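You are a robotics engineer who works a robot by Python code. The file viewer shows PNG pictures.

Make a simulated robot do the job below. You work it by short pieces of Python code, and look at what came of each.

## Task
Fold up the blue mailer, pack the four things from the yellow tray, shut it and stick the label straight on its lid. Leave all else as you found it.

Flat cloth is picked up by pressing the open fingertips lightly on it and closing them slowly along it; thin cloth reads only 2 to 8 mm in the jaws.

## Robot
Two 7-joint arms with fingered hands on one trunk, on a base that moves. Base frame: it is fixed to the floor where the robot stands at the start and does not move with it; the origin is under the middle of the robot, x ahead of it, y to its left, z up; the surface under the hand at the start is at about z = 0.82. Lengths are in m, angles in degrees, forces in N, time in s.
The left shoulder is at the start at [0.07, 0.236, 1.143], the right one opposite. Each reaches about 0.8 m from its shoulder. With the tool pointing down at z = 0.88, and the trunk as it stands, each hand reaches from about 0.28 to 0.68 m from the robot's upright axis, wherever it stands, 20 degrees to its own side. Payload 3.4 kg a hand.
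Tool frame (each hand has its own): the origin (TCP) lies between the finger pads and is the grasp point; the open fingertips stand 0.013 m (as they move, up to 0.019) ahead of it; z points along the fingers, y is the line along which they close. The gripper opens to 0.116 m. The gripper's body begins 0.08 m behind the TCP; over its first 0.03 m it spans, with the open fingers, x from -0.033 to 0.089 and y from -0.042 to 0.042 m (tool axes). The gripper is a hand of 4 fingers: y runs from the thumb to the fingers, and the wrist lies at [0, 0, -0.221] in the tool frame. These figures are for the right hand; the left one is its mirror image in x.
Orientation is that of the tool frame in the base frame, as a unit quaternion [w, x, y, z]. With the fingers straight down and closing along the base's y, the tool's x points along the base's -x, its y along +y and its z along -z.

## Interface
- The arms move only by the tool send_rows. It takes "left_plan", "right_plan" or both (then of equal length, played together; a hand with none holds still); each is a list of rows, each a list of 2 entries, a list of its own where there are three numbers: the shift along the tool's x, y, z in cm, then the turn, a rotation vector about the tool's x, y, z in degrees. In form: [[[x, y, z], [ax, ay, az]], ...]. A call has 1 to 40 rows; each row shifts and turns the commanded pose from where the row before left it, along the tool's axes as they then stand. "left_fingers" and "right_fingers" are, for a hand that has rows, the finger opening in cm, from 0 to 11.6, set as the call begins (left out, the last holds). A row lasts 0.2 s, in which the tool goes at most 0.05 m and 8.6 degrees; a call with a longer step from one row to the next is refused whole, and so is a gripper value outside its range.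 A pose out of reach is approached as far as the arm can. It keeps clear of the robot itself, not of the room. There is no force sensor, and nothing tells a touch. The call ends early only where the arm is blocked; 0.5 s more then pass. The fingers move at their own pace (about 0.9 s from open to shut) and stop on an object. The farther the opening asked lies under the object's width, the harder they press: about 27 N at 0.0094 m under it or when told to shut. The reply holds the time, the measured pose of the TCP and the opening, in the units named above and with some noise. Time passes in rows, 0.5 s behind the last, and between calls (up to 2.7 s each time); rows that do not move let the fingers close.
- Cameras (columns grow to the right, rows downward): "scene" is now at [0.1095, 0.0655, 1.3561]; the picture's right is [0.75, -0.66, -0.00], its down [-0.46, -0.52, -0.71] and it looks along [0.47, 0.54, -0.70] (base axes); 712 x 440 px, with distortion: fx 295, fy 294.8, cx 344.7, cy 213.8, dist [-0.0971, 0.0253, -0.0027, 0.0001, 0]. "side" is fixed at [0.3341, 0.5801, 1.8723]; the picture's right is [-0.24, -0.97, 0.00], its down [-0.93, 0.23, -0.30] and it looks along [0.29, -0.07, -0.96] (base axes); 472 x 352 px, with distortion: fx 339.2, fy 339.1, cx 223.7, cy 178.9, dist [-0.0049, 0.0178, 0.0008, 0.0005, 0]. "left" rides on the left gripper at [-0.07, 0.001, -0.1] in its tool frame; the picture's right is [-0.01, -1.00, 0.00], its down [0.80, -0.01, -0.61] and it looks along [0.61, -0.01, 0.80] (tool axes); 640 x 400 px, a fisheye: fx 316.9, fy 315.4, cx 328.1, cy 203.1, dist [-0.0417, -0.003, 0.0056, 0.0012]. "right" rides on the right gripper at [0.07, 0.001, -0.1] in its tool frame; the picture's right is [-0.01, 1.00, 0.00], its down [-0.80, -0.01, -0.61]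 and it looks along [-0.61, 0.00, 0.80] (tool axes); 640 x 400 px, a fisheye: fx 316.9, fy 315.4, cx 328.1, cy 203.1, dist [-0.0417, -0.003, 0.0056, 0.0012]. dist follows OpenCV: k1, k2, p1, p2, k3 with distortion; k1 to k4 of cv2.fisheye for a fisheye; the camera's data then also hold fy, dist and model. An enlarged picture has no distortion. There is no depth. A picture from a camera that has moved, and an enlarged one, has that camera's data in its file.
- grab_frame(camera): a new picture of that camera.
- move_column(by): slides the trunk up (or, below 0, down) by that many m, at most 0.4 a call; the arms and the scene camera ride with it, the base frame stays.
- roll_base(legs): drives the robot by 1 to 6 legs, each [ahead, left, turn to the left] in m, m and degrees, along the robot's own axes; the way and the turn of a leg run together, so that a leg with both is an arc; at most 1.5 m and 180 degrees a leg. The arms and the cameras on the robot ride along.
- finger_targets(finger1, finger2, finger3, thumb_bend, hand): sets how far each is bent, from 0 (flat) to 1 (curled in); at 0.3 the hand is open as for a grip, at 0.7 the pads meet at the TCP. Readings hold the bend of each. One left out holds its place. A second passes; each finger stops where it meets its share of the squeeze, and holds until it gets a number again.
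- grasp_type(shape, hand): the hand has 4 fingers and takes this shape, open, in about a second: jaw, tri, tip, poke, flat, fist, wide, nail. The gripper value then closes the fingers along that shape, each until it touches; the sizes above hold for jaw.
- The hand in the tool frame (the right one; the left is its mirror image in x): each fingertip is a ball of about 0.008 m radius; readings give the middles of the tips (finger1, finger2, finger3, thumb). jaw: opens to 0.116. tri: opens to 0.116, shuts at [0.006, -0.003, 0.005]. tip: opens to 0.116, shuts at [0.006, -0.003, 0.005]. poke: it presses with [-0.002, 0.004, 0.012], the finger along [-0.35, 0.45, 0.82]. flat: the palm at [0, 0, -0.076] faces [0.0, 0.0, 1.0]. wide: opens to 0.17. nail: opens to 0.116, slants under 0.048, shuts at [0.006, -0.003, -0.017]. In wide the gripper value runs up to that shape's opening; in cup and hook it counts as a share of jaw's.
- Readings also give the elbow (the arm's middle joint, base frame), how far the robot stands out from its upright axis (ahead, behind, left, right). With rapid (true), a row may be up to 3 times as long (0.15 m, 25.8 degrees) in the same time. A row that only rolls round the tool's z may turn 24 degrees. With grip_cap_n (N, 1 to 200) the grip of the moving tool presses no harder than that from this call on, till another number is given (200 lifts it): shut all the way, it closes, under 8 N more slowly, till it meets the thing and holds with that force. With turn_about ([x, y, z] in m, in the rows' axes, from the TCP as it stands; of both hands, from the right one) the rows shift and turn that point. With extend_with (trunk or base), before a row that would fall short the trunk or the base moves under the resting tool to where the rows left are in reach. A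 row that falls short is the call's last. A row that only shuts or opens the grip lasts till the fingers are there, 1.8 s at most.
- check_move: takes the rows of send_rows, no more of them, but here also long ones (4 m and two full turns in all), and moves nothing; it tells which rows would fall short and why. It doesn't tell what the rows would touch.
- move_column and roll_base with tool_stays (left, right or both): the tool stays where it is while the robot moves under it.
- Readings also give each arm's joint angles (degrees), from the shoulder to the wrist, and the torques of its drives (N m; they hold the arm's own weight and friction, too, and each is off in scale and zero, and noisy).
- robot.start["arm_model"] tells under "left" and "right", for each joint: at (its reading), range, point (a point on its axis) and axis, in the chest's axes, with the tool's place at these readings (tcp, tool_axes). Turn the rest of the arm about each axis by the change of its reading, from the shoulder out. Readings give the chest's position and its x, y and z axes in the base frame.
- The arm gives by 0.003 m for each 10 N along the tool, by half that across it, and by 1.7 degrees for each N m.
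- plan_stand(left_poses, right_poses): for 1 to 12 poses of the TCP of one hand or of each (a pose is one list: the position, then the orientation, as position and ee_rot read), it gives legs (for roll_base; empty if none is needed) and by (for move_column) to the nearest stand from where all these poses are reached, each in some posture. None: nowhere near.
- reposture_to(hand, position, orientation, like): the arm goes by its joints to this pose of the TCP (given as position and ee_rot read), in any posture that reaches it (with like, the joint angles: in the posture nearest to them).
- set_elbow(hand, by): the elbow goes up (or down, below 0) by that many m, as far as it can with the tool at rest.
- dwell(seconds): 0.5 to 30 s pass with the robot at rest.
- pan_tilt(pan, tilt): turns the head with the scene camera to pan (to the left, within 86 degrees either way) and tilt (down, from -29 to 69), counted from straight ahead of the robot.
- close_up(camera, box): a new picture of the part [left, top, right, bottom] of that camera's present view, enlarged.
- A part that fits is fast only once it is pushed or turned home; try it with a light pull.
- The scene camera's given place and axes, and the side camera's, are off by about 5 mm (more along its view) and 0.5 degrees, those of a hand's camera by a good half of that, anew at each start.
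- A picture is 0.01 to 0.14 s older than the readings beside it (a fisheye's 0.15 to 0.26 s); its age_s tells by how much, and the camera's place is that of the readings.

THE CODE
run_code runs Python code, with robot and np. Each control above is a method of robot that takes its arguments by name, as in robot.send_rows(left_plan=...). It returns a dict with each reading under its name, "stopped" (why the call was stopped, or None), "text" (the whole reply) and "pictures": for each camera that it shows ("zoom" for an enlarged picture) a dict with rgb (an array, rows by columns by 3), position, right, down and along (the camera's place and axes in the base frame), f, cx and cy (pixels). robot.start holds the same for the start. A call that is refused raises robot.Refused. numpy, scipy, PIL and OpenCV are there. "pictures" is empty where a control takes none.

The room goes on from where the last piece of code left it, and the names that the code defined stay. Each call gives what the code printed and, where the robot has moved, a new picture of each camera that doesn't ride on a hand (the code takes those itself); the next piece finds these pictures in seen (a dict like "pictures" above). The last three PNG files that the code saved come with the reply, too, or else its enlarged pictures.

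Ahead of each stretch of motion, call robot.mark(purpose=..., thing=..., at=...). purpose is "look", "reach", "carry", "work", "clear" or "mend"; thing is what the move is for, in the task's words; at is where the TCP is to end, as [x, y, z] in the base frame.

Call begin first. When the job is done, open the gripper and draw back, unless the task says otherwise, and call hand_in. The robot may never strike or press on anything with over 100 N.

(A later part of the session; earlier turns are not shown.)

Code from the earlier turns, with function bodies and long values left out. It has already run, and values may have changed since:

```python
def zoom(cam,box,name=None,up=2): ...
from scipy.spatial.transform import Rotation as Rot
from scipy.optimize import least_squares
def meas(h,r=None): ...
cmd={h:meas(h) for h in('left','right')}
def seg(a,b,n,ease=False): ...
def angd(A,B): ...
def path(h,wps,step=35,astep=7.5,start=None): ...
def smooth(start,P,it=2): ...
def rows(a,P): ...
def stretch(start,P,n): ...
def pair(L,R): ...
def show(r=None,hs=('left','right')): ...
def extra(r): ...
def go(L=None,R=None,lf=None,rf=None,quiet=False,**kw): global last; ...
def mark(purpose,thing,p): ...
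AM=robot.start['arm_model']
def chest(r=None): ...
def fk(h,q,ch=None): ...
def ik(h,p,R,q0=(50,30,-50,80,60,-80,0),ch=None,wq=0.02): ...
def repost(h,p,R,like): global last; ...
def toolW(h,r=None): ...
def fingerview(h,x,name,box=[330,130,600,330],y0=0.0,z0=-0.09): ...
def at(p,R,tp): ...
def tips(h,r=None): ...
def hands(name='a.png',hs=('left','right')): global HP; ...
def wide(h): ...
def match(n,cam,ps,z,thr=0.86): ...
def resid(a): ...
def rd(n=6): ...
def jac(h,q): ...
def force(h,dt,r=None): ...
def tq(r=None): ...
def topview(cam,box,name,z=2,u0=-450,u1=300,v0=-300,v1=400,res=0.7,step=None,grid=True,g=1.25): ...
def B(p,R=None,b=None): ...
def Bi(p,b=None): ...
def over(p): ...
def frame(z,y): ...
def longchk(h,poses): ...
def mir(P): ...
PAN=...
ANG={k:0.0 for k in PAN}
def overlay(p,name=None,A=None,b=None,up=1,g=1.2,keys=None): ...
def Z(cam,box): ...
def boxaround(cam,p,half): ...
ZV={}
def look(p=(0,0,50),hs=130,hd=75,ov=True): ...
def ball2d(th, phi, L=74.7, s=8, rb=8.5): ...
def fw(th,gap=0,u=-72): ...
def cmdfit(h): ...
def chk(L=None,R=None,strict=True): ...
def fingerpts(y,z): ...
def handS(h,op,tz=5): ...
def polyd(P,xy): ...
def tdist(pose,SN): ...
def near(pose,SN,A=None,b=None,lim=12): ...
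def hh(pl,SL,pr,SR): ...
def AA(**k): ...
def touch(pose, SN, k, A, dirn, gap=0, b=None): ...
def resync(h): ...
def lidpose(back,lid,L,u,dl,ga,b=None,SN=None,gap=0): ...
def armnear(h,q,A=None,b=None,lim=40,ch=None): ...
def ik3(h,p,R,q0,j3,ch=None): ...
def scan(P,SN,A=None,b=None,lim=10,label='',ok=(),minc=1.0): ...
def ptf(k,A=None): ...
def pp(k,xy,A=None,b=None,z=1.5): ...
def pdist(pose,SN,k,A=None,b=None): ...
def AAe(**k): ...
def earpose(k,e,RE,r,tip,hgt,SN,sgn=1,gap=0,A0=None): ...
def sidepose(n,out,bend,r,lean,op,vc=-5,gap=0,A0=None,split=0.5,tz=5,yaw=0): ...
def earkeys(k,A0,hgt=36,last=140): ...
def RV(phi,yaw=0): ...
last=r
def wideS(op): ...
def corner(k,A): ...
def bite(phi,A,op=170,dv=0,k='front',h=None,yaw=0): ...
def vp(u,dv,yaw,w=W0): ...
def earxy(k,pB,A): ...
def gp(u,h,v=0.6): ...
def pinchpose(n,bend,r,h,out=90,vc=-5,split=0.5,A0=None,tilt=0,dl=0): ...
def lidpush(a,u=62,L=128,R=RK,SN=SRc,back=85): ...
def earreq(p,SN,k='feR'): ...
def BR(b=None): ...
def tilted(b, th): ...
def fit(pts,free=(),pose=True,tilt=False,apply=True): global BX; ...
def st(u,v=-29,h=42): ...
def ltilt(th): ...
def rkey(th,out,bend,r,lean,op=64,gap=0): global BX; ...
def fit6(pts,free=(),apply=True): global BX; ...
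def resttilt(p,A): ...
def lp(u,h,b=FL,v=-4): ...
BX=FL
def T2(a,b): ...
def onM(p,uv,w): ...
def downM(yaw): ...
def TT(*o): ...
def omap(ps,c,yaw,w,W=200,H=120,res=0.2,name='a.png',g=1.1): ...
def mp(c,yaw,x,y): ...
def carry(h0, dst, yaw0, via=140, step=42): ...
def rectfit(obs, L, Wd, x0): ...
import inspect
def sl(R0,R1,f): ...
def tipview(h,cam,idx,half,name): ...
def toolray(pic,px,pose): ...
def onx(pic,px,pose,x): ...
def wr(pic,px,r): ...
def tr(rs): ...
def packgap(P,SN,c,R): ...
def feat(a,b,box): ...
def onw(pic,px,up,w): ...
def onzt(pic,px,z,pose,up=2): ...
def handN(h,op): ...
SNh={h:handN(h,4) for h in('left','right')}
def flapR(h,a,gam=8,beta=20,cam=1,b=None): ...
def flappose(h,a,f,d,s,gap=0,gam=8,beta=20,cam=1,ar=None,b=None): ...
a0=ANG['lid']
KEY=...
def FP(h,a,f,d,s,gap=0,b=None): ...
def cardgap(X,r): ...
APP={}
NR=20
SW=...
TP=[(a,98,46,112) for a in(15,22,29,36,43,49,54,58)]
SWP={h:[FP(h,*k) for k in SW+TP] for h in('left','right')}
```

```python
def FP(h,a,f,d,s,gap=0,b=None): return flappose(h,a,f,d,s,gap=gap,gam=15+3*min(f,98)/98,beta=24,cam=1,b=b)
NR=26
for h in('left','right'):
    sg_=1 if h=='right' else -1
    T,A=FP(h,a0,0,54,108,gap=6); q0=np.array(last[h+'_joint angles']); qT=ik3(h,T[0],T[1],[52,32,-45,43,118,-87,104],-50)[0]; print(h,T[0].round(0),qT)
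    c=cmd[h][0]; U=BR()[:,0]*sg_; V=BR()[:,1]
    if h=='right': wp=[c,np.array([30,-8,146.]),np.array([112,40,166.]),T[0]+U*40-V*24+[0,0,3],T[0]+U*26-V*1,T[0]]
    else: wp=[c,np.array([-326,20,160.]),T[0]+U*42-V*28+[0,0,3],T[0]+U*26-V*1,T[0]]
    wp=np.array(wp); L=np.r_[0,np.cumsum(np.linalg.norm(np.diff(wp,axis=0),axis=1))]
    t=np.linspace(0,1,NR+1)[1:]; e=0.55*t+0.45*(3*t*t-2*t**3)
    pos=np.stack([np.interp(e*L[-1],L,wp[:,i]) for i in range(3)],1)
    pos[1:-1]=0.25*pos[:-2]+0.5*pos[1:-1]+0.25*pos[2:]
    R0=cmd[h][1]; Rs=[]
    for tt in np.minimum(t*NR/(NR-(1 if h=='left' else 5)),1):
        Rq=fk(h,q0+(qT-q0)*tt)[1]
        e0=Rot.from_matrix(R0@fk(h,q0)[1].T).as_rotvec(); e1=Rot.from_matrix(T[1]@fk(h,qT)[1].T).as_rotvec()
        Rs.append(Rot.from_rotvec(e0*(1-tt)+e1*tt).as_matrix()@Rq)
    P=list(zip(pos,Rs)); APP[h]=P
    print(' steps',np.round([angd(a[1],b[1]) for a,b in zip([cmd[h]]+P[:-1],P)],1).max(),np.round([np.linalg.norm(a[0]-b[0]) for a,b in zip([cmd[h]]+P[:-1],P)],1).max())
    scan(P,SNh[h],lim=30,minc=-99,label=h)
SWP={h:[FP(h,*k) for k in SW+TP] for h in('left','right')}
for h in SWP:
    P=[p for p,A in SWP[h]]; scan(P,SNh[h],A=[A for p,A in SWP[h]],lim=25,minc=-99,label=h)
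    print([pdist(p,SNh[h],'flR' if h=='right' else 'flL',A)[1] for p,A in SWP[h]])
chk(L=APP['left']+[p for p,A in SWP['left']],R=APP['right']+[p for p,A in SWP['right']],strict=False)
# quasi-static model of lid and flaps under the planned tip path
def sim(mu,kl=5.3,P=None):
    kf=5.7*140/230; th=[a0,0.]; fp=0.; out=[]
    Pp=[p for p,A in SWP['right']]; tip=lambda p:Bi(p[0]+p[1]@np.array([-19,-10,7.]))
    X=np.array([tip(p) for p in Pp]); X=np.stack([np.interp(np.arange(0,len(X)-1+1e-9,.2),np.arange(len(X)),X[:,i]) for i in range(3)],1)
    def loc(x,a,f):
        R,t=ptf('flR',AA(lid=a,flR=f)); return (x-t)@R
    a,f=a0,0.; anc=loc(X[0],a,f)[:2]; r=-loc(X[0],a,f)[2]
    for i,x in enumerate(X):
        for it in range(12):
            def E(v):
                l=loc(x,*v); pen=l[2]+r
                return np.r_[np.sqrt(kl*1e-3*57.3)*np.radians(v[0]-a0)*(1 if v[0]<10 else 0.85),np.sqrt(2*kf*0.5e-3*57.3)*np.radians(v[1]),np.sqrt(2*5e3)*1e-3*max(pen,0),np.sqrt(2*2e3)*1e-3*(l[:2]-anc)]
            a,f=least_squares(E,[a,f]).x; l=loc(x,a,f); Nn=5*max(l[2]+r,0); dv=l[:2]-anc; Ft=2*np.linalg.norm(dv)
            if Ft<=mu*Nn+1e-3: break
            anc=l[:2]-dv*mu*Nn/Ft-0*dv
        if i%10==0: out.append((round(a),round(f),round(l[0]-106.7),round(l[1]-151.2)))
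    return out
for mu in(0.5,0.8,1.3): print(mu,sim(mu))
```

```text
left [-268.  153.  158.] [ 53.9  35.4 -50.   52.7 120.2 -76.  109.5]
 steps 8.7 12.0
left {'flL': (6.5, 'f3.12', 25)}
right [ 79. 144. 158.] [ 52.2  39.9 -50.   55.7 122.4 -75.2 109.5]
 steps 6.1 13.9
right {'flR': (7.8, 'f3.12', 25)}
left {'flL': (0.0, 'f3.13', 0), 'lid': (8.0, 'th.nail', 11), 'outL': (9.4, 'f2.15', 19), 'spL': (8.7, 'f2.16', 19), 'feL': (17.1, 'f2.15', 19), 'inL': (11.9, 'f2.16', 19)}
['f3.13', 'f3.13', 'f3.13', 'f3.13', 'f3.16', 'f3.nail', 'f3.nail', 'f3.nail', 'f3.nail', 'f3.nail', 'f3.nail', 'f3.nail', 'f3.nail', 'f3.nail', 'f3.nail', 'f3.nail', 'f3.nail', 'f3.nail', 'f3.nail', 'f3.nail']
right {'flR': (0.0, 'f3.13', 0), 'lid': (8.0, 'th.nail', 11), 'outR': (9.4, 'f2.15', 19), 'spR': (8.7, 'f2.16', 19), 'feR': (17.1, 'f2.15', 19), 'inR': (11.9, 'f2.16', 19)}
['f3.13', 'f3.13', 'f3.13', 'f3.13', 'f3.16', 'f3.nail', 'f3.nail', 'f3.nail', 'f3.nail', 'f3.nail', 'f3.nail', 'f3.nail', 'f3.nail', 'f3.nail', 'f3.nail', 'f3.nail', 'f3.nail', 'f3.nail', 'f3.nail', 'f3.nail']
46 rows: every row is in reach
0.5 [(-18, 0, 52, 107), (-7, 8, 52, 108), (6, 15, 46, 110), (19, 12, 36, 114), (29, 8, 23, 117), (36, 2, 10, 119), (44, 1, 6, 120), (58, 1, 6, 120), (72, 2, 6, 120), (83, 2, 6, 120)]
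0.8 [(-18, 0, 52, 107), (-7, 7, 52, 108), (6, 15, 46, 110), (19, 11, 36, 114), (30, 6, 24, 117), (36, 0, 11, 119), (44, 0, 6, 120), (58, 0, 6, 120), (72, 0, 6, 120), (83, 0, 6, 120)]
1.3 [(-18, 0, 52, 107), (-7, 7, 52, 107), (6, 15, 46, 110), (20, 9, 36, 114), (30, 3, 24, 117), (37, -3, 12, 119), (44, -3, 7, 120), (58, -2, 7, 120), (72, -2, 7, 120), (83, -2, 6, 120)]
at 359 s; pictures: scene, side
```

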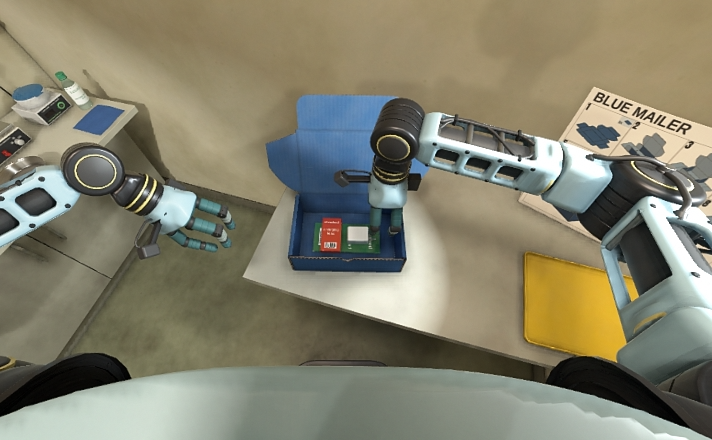

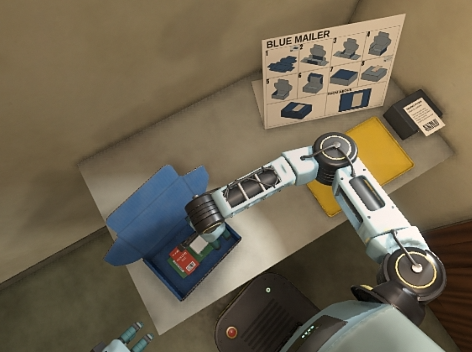

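```python
def FP(h,a,f,s=98,dt=50,gap=0,b=None):
    gam=np.interp(f,[0,40,98],[42,42,18]); e=np.radians(max(gam-f,0))
    d=65.3-(65.3-dt)*np.cos(e)+9.5*np.sin(e)
    return flappose(h,a,f,d,s,gap=gap,gam=gam,beta=np.interp(f,[0,40,98],[14,14,24]),cam=1,b=b)
FS=[0,6,12,19,26,34,43,53,63,73,83,92,98]; DA=[0,7,13,19,24,28,30,31,31,31,32,33,34]
SW=[(a0+da,f,98,np.interp(f,[0,50,98],[50,50,47])) for da,f in zip(DA,FS)]
TP=[(a,98,98,47) for a in(22,29,36,42,47,51,54)]
SWP={h:[FP(h,*k) for k in SW+TP] for h in('left','right')}
for h in SWP:
    P=[p for p,A in SWP[h]]; scan(P,SNh[h],A=[A for p,A in SWP[h]],lim=25,minc=-99,label=h)
    print([(pdist(p,SNh[h],'flR' if h=='right' else 'flL',A)[1]) for p,A in SWP[h]])
print(np.round([angd(a[1],b[1]) for a,b in zip(P[:-1],P[1:])],1).max(),np.round([np.linalg.norm(a[0]-b[0]) for a,b in zip(P[:-1],P[1:])],1))
# flap edge against the wall top
ed=np.array(PAN['flR'][3][:5],float); E=np.concatenate([ed[i]+np.outer(np.linspace(0,1,8),ed[i+1]-ed[i]) for i in range(4)])
def edgegap(a,f):
    A=AA(lid=a,flR=f); X=np.array([pp('flR',e,A) for e in E]); S=np.c_[X,np.full(len(X),1.0)]
    return round(min(pdist((np.zeros(3),np.eye(3)),(S,['e']*len(S)),k,A)[0] for k in('spR','inR','outR')),1)
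print([edgegap(k[0],k[1]) for k in SW+TP],[(a,edgegap(a,35),edgegap(a,60)) for a in(20,28,36,44)])
def contact(pose,a,f):
    S,N=SNh['right']; m=[i for i,n in enumerate(N) if n[:2] in('f2','f3','f1','th')]; S=S[m]
    X=(pose[0]+S[:,:3]@pose[1].T-BX['c'])@BR(); R,t=ptf('flR',AA(lid=a,flR=f)); X=(X-t)@R
    dx=np.maximum(X[:,0]-172,0); dz=np.minimum(X[:,2],0); dy=np.maximum(X[:,1]-(270+np.maximum(172-X[:,0],0)*0.35),0)
    d=np.sqrt(dx**2+dz**2+dy**2)-S[:,3]+np.where((X[:,2]>0)&(dx==0),-X[:,2],0); i=d.argmin()
    n=-np.array([dx[i],dy[i],dz[i]-1e-6]); n/=np.linalg.norm(n); cp=X[i]+n*(d[i]+S[i,3])
    return d[i],R@n,R@cp+t
def sim(mu,kl,kf=1.75):
    Pp=[p for p,A in SWP['right']][:len(SW)]; P=[]
    for x,y in zip(Pp[:-1],Pp[1:]): P+=seg(x,y,12)
    a,f=a0,0.; Ft=np.zeros(3); prev=Pp[0]; out=[]
    for i,p in enumerate(P):
        d,n,cp=contact(p,a,f); cpM=B(cp); vh=BR().T@(p[0]+p[1]@prev[1].T@(cpM-prev[0])-cpM)
        Rl,tl_=ptf('lid',AA(lid=a)); h1=Rl@[0,151.2,1.5]+tl_; h2=Rl@[106.7,200,1.5]+tl_
        J=np.stack([np.cross([1,0,0],cp-h1),np.cross(-Rl[:,1],cp-h2)],1)*np.pi/180; Pt=np.eye(3)-np.outer(n,n)
        def F(x):
            Nn=5*max(-(d+n@J@x),0); T=Pt@(Ft+2*(vh-J@x)); T=T*min(1,mu*Nn/(np.linalg.norm(T)+1e-9)); return Nn,T
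        def res(x):
            Nn,T=F(x); g=J.T@(Nn*n+T)*57.3
            return [2*g[0]-kl*(a+x[0]-a0),g[1]-kf*(f+x[1])-min(f+x[1],10)*1.5]
        x=least_squares(res,[0.05,0.05]).x; Ft=F(x)[1]; a+=x[0]; f+=x[1]; prev=p
        if i%24==23: out.append((round(a),round(f),round(((cp-ptf('flR',AA(lid=a,flR=f))[1])@ptf('flR',AA(lid=a,flR=f))[0])[0]-106.7)))
    return out
print([(round(k[0]),k[1]) for k in SW[2::2]])
for mu in(0.4,0.8,1.3):
    for kl in(2.7,5.3): print(mu,kl,sim(mu,kl))
```

```text
left {'flL': (0.0, 'f3.10', 0), 'lid': (8.3, 'th.nail', 12), 'outL': (7.0, 'f2.15', 19), 'spL': (6.1, 'f2.16', 19), 'inL': (9.5, 'f2.16', 19), 'feL': (19.2, 'f2.15', 19)}
['f3.10', 'f3.10', 'f3.10', 'f3.10', 'f3.10', 'f3.10', 'f3.11', 'f3.16', 'f3.nail', 'f3.nail', 'f3.nail', 'f3.nail', 'f3.nail', 'f3.nail', 'f3.nail', 'f3.nail', 'f3.nail', 'f3.nail', 'f3.nail', 'f3.nail']
right {'flR': (0.0, 'f3.10', 0), 'lid': (8.3, 'th.nail', 12), 'outR': (7.0, 'f2.15', 19), 'spR': (6.1, 'f2.16', 19), 'inR': (9.5, 'f2.16', 19), 'feR': (19.2, 'f2.15', 19)}
['f3.10', 'f3.10', 'f3.10', 'f3.10', 'f3.10', 'f3.10', 'f3.11', 'f3.16', 'f3.nail', 'f3.nail', 'f3.nail', 'f3.nail', 'f3.nail', 'f3.nail', 'f3.nail', 'f3.nail', 'f3.nail', 'f3.nail', 'f3.nail', 'f3.nail']
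7.0 [18.8 17.  17.9 16.  15.3 13.2 12.4  6.9  7.2  8.6  8.4  6.  10.2 12.
 12.  10.3  8.6  6.9  5.2]
[np.float64(6.6), np.float64(5.8), np.float64(4.9), np.float64(4.0), np.float64(3.4), np.float64(2.4), np.float64(1.3), np.float64(0.7), np.float64(0.6), np.float64(1.3), np.float64(2.5), np.float64(3.4), np.float64(4.1), np.float64(3.7), np.float64(3.5), np.float64(3.5), np.float64(3.5), np.float64(3.5), np.float64(3.6), np.float64(3.6)] [(20, np.float64(0.9), np.float64(-0.6)), (28, np.float64(0.1), np.float64(-1.0)), (36, np.float64(-0.8), np.float64(-1.0)), (44, np.float64(-1.0), np.float64(-1.0))]
[(-5, 12), (6, 26), (12, 43), (13, 63), (14, 83), (16, 98)]
0.4 2.7 [(0, 5, 65), (17, 9, 65), (8, 47, 65), (35, 24, 36), (47, 11, 24), (48, 26, 57)]
0.4 5.3 [(-3, 9, 65), (8, 24, 65), (14, 41, 65), (16, 58, 36), (19, 80, 37), (22, 98, 39)]
0.8 2.7 [(-2, 7, 65), (8, 24, 65), (14, 41, 65), (17, 57, 36), (19, 80, 36), (22, 99, 38)]
0.8 5.3 [(-3, 9, 65), (7, 24, 65), (13, 41, 65), (16, 59, 37), (18, 80, 38), (21, 98, 39)]
1.3 2.7 [(-2, 7, 65), (8, 24, 65), (14, 41, 65), (16, 58, 37), (19, 80, 37), (22, 99, 38)]
1.3 5.3 [(-3, 9, 65), (7, 24, 65), (13, 41, 65), (16, 59, 37), (18, 80, 38), (21, 98, 39)]
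at 359 s; pictures: none, as the robot has not moved
```

```python
SW=[(a0+da,f,94,np.interp(f,[0,50,98],[51,52,49])) for da,f in zip(DA,FS)]
TP=[(a,98,94,49) for a in(22,29,36,42,47,50,52)]
SWP={h:[FP(h,*k) for k in SW+TP] for h in('left','right')}
NR=26
for h in('left','right'):
    sg_=1 if h=='right' else -1
    T0=SWP[h][0][0]; U=BR()[:,0]*sg_; V=BR()[:,1]; T=(T0[0]+V*6+[0,0,-2],T0[1])
    q0=np.array(last[h+'_joint angles']); qT=ik3(h,T[0],T[1],[52,32,-45,43,118,-67,104],-50)[0]; print(h,T[0].round(0),qT)
    c=cmd[h][0]
    if h=='right': wp=[c,np.array([30,-8,144.]),np.array([112,40,156.]),T[0]+U*38-V*34+[0,0,3],T[0]+U*22-V*12,T[0]]
    else: wp=[c,np.array([-326,20,154.]),T[0]+U*40-V*36+[0,0,3],T[0]+U*22-V*12,T[0]]
    wp=np.array(wp); L=np.r_[0,np.cumsum(np.linalg.norm(np.diff(wp,axis=0),axis=1))]
    t=np.linspace(0,1,NR+1)[1:]; e=0.55*t+0.45*(3*t*t-2*t**3)
    pos=np.stack([np.interp(e*L[-1],L,wp[:,i]) for i in range(3)],1)
    pos[1:-1]=0.25*pos[:-2]+0.5*pos[1:-1]+0.25*pos[2:]
    R0=cmd[h][1]; Rs=[]
    for tt in np.minimum(t*NR/(NR-(0 if h=='left' else 4)),1):
        Rq=fk(h,q0+(qT-q0)*tt)[1]
        e0=Rot.from_matrix(R0@fk(h,q0)[1].T).as_rotvec(); e1=Rot.from_matrix(T[1]@fk(h,qT)[1].T).as_rotvec()
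        Rs.append(Rot.from_rotvec(e0*(1-tt)+e1*tt).as_matrix()@Rq)
    P=list(zip(pos,Rs)); APP[h]=P
    print(' steps',np.round([angd(a[1],b[1]) for a,b in zip([cmd[h]]+P[:-1],P)],1).max(),np.round([np.linalg.norm(a[0]-b[0]) for a,b in zip([cmd[h]]+P[:-1],P)],1).max())
    scan(P,SNh[h],lim=30,minc=-99,label=h)
    scan(P[:8],handN(h,56),lim=30,minc=-99,label=h)
    P=[p for p,A in SWP[h]]; scan(P,SNh[h],A=[A for p,A in SWP[h]],lim=15,minc=-99,label=h)
    q=qT
    for p,A in SWP[h][::3]:
        q=ik3(h,p[0],p[1],q,-55)[0]; pts=fk(h,q)[2]; print('   ',q.round(0),pts[5].round(0),armnear(h,q,A),tdist(p,SNh[h]))
chk(L=APP['left']+[p for p,A in SWP['left']],R=APP['right']+[p for p,A in SWP['right']],strict=False)
```

```text
left [-281.  149.  144.] [ 35.5  54.4 -50.   89.8 114.8 -31.  127.3]
 steps 8.4 11.3
left {'flL': (4.0, 'f3.10', 24)}
left {}
left {'flL': (0.0, 'f3.10', 0), 'lid': (9.2, 'th.nail', 12), 'outL': (6.0, 'f2.15', 19), 'spL': (5.1, 'f2.16', 19), 'inL': (8.6, 'f2.16', 19)}
    [ 38.  57. -55.  92. 119. -28. 126.] [-443.   25.  239.] {} (np.float64(120.25260834701103), 'f2.6')
    [ 23.  66. -50. 106. 164. -14.  67.] [-443.  -47.  213.] {} (np.float64(122.23808693334146), 'f2.6')
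    [ -2.  60. -28. 111. 164. -17.  48.] [-434.  -91.  186.] {} (np.float64(113.26034559258076), 'f2.6')
    [ 21.  69. -52. 111. 164. -20.  53.] [-433.  -73.  210.] {} (np.float64(115.76375520151532), 'f2.6')
    [ 28.  67. -55. 110. 139. -26.  75.] [-419.  -52.  227.] {} (np.float64(116.6902610335782), 'f2.6')
    [ 10.  64. -47. 110. 164. -24.  24.] [-421.  -94.  173.] {} (np.float64(88.59999698182192), 'f2.6')
    [ -3.  55. -36. 105. 164. -32.   3.] [-421. -112.  126.] {} (np.float64(67.06818138728178), 'f2.6')
right [ 91. 140. 144.] [ 34.   58.9 -50.   91.4 119.8 -29.4 124.4]
 steps 6.6 13.2
right {'spR': (29.9, 'f2.nail', 2), 'flR': (5.1, 'f3.9', 25)}
right {'spR': (26.9, 'f2.nail', 2), 'inR': (28.5, 'f2.nail', 2), 'outR': (28.4, 'f2.nail', 2)}
right {'flR': (0.0, 'f3.10', 0), 'lid': (9.2, 'th.nail', 12), 'outR': (6.0, 'f2.15', 19), 'spR': (5.1, 'f2.16', 19), 'inR': (8.6, 'f2.16', 19)}
    [ 37.  62. -55.  93. 124. -27. 123.] [248.   9. 239.] {} (np.float64(112.2890171964086), 'f1.6')
    [ 15.  68. -42. 107. 164. -15.  66.] [244. -63. 214.] {} (np.float64(121.43557167358699), 'f2.6')
    [-10.  60. -21. 112. 164. -18.  48.] [ 233. -107.  185.] {} (np.float64(113.26034559258079), 'f2.6')
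    [ 11.  72. -43. 112. 164. -21.  52.] [233. -88. 210.] {} (np.float64(115.76375520151532), 'f2.6')
    [ 26.  71. -55. 112. 147. -25.  68.] [221. -68. 227.] {} (np.float64(116.69026103357818), 'f2.6')
    [  2.  66. -38. 111. 164. -25.  24.] [ 220. -110.  173.] {} (np.float64(88.59999698182192), 'f2.6')
    [ -9.  56. -30. 106. 164. -33.   3.] [ 219. -127.  126.] {} (np.float64(67.0681813872818), 'f2.6')
46 rows: every row is in reach
at 359 s; pictures: scene, side
```

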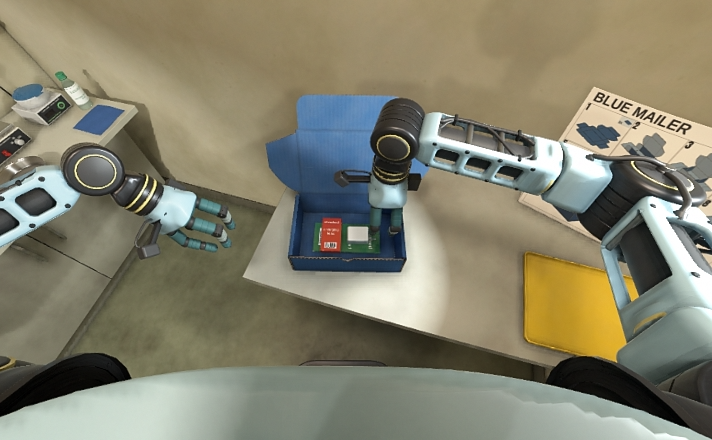

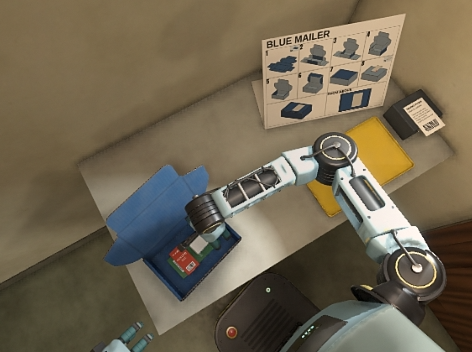

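```python
mark('reach','side flaps of the lid',APP['right'][-1][0])
go(L=APP['left'],R=APP['right'],lf=4,rf=4,grip_cap_n=200)
hands('c.png')
look((0,60,130),175,105)
```

```text
>> left joints allow a turn about the tool's z of: [300.0, -70.0]
  >> right joints allow a turn about the tool's z of: [70.0, -300.0]
left at [-280.2  149.6  143.9] err [ 0.4  0.4 -0. ] ang 0.1 open 3.1 q [35.8, 54.9, -51.0, 90.2, 115.7, -30.1, 126.7] tq [10.36, 3.55, 6.45, 3.0, 0.11, 0.53, -0.05]
right at [ 89.6 137.9 144.6] err [-1.9 -2.1  0.7] ang 0.3 open 2.9 q [44.6, 62.9, -65.2, 92.5, 132.9, -24.3, 116.5] tq [9.17, 3.98, 5.95, 1.09, 0.46, 0.3, 0.01]
at 366 s; pictures: scene, side, c.png, a.png, b.png
```

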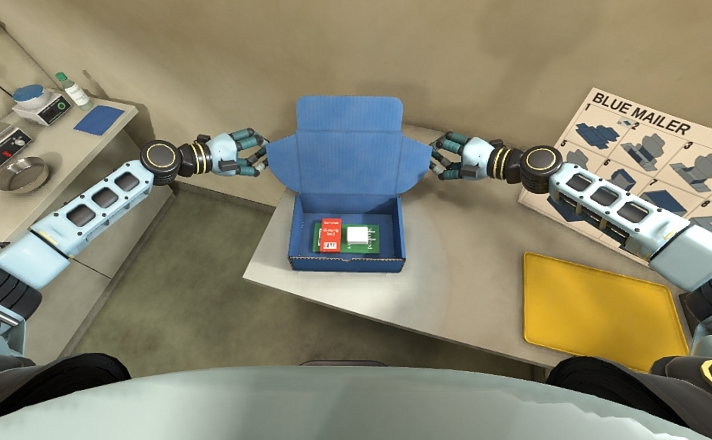

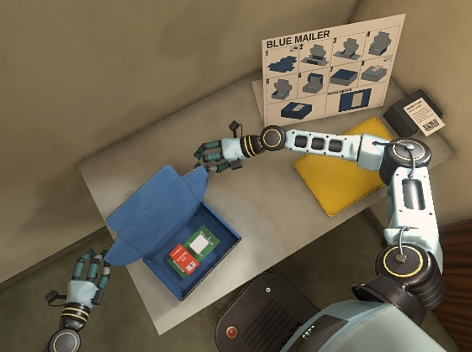

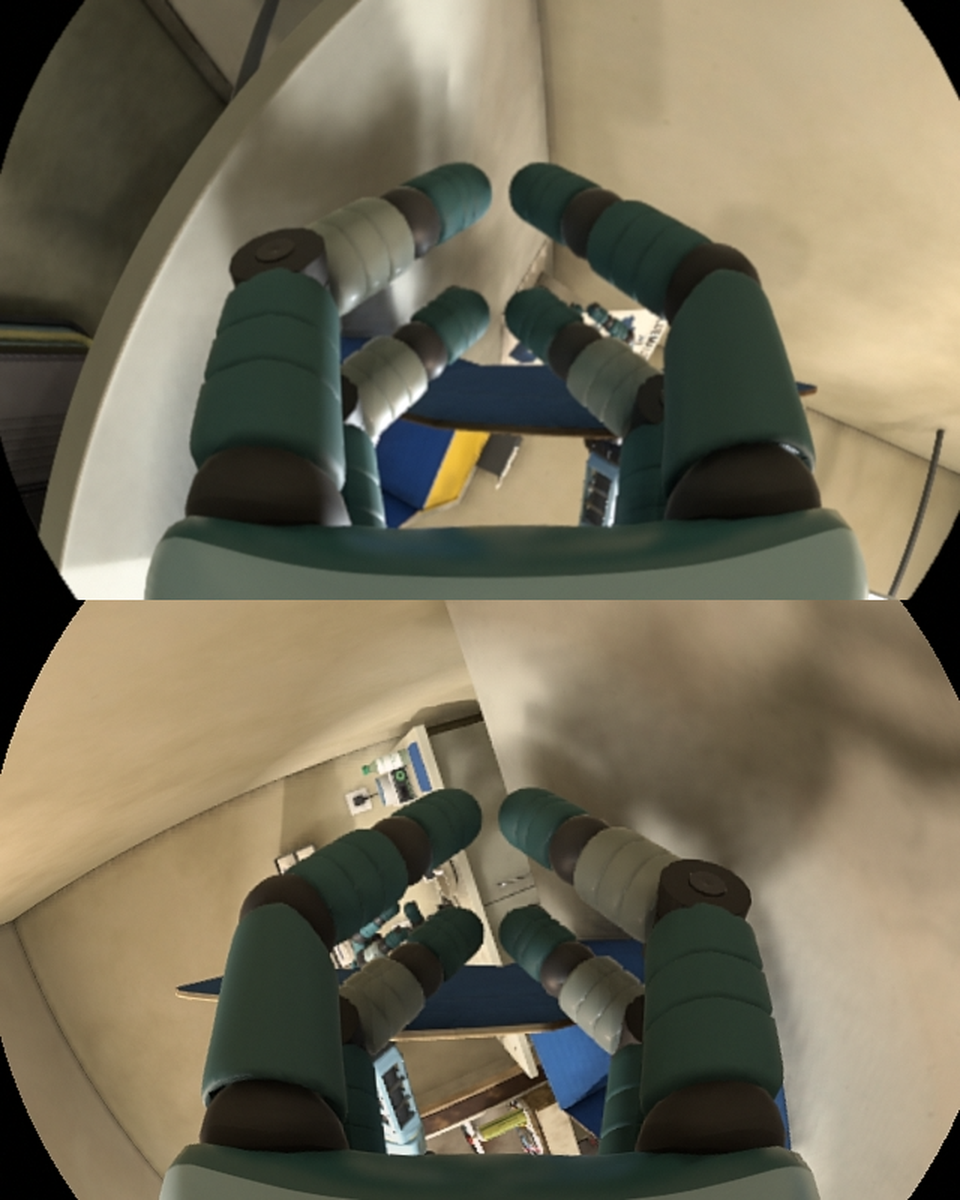

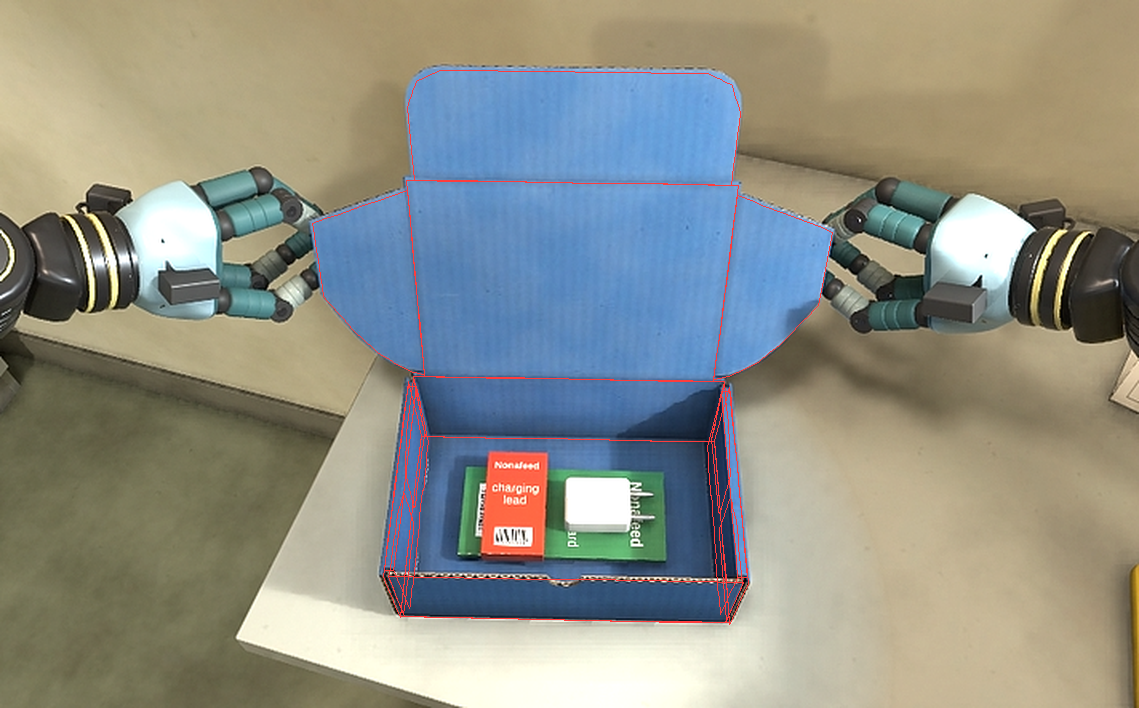

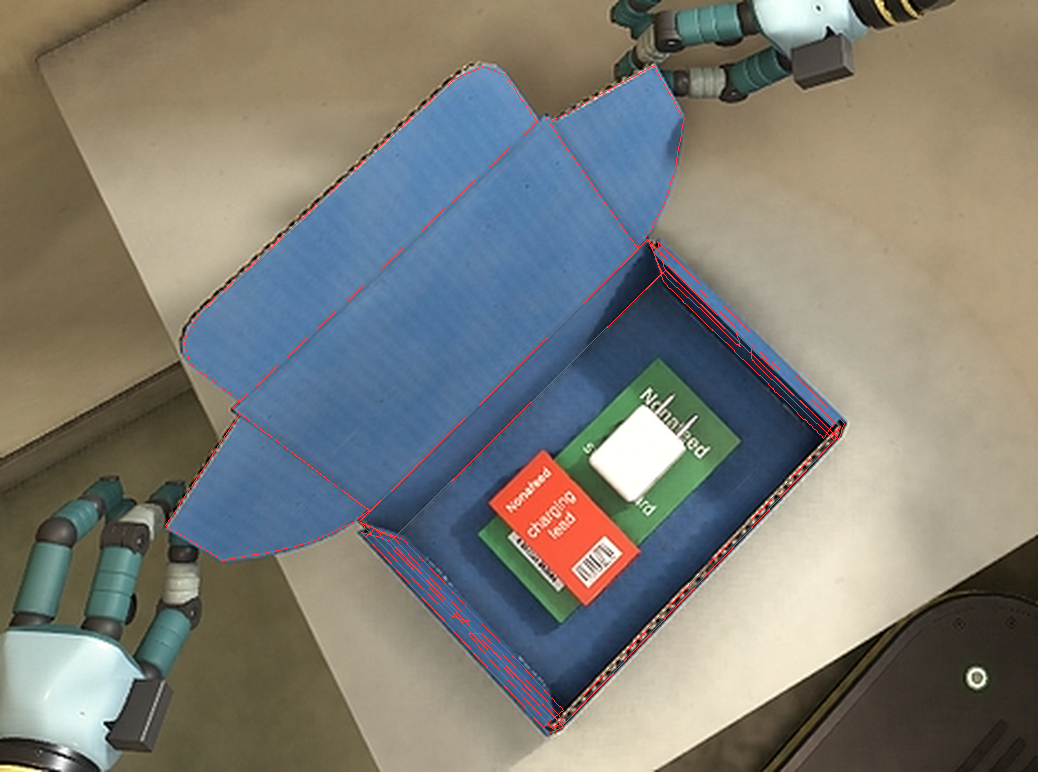

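```python
def seq(i,j): return {h:[p for p,A in SWP[h][i:j]] for h in SWP}
mark('work','side flaps of the lid',SWP['right'][12][0][0])
s=seq(0,8)
go(L=s['left'],R=s['right'])
ANG.update(lid=SW[7][0],flR=SW[7][1],flL=SW[7][1])
hands('c.png')
look((0,20,130),175,105)
```

```text
>> left joints allow a turn about the tool's z of: [260.0, -120.0]
  >> right joints allow a turn about the tool's z of: [120.0, -260.0]
left at [-260.5   42.5  161.8] err [-0.4 -0.8  1.1] ang 0.2 open 3.6 q [-9.6, 50.7, -15.8, 111.8, 129.6, -25.3, 74.4] tq [5.8, 3.92, 4.69, 4.53, 0.22, -0.26, -0.17]
right at [ 64.4  32.4 163. ] err [-1.4 -2.9  2.3] ang 0.4 open 3.2 q [-15.4, 52.9, -11.1, 113.3, 136.2, -24.5, 68.6] tq [4.4, 4.92, 3.8, 3.08, 0.54, -0.26, -0.01]
at 368 s; pictures: scene, side, c.png, a.png, b.png
```

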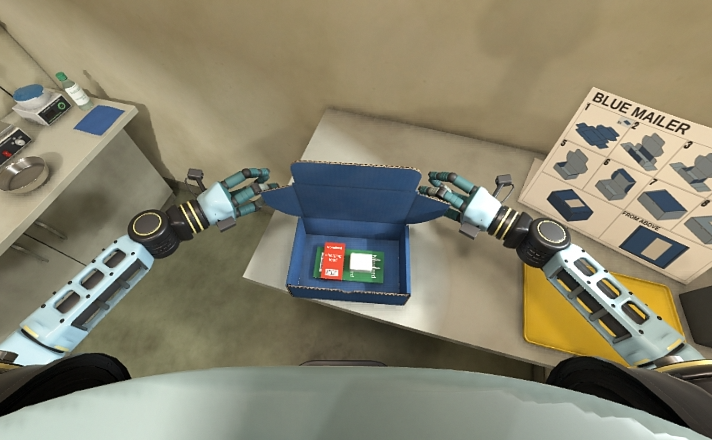

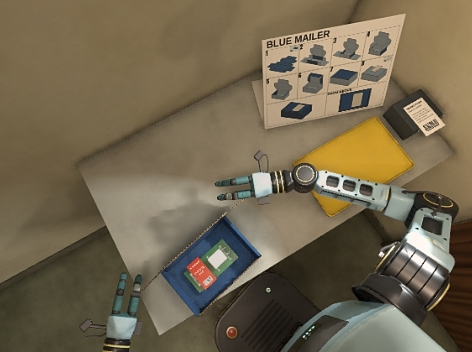

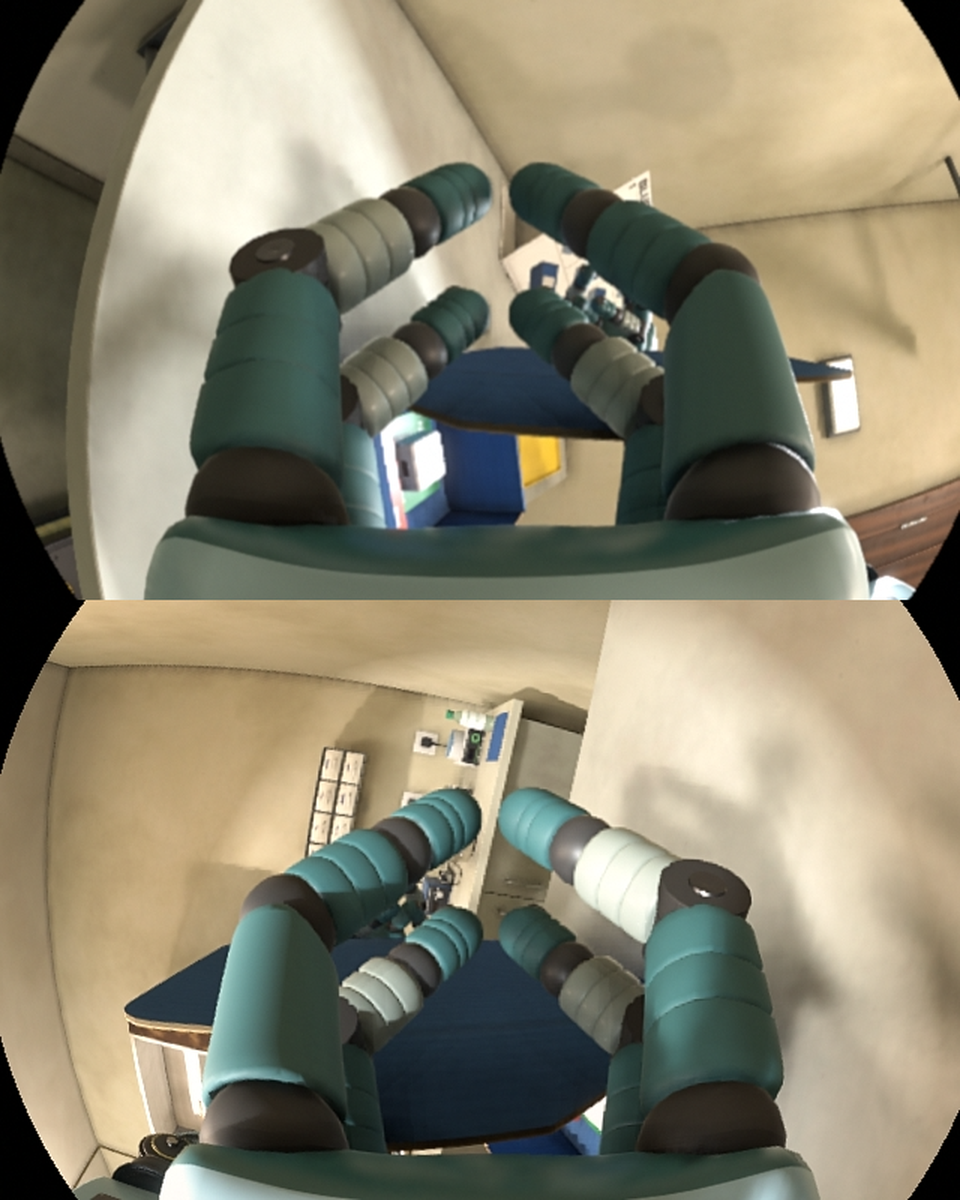

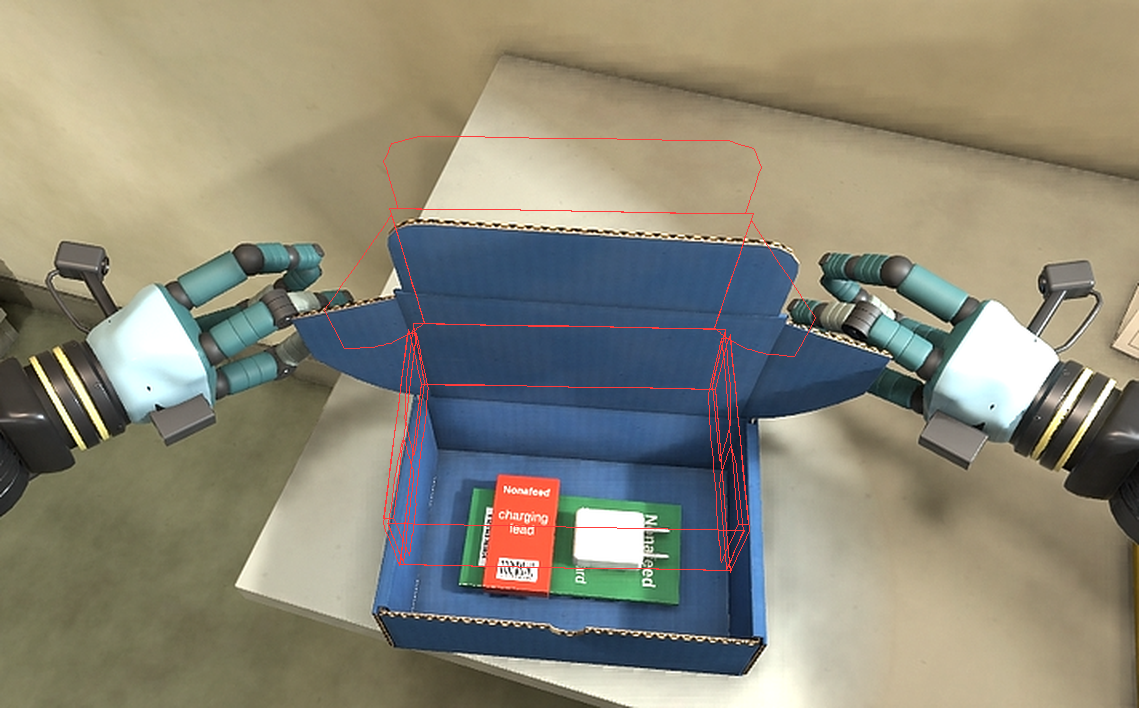

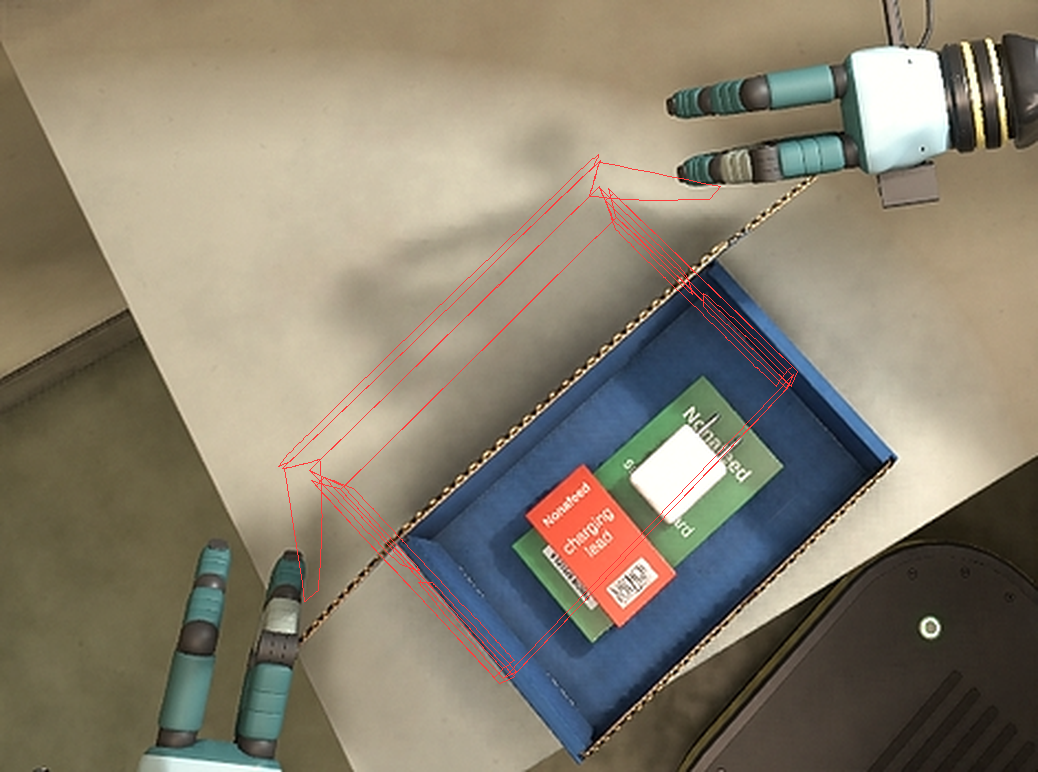

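```python
ANG.update(lid=10,flR=5,flL=5); BX['c']=BX['c']+np.array([0,-60,0]); BX['psi']=-4
fit([('scene','base',(-118,-76),(393,645)),('scene','base',(118,-76),(745,675)),('scene','front',(-115,-150.7),(380,611)),('scene','front',(115,-150.7),(760,643)),
     ('scene','lid',(-106.7,300),(394,290)),('scene','lid',(106.7,300),(788,319)),('scene','flL',(-172,270),(293,319)),('scene','flR',(172,270),(891,356)),('scene','tuck',(-80,368.7),(420,221)),('scene','tuck',(80,368.7),(765,243)),
     ('side','front',(-115,-150.7),(586,757)),('side','front',(115,-150.7),(890,464)),('side','flL',(-172,270),(300,640)),('side','flR',(172,270),(816,178)),('side','lid',(-106.7,300),(408,532))][:14],free=('lid','tuck','flR','flL','back'))
overlay(ZV['scene'],'a.png',up=1.6); overlay(ZV['side'],'b.png',up=2.2)
for h in('left','right'):
    p,R=meas(h); k='flL' if h=='left' else 'flR'; sg_=-1 if h=='left' else 1
    print(h,pdist((p,R),SNh[h],k),[(R.T@(pp(k,(sg_*172,y))-p)).round(0) for y in(216,270)])
print([B(x).round(0) for x in((-119,-77,0),(119,-77,0),(-119,77,0))],[-199-0.303*B(x)[0] for x in((-119,-77,0),(119,-77,0))])
```

```text
c [-92.3 -72.8   0. ] psi -5.0 th 0.0 {'lid': 1.3, 'tuck': 1.9, 'flR': 2.6, 'flL': 3.8, 'back': 94.0} res [1.2 1.3 1.5 1.  1.9 0.7 0.3 1.1 3.7 1.6 2.1 0.8 2.4 0.9]
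left (np.float64(-2.351452287654933), 'f3.6', array([-178.3027,  272.5752,   -3.4848])) [array([ 39.,  13., -20.]), array([ 27., -38., -30.])]
right (np.float64(-2.7372054941322963), 'f3.3', array([174.2011, 269.7914,  -6.9212])) [array([-39.,  18., -50.]), array([-27., -33., -60.])]
[array([-218., -139.,    0.]), array([  19., -160.,    0.]), array([-204.,   14.,    0.])] [np.float64(-133.06567153112013), np.float64(-204.90397021593694)]
at 368 s; pictures: a.png, b.png
```

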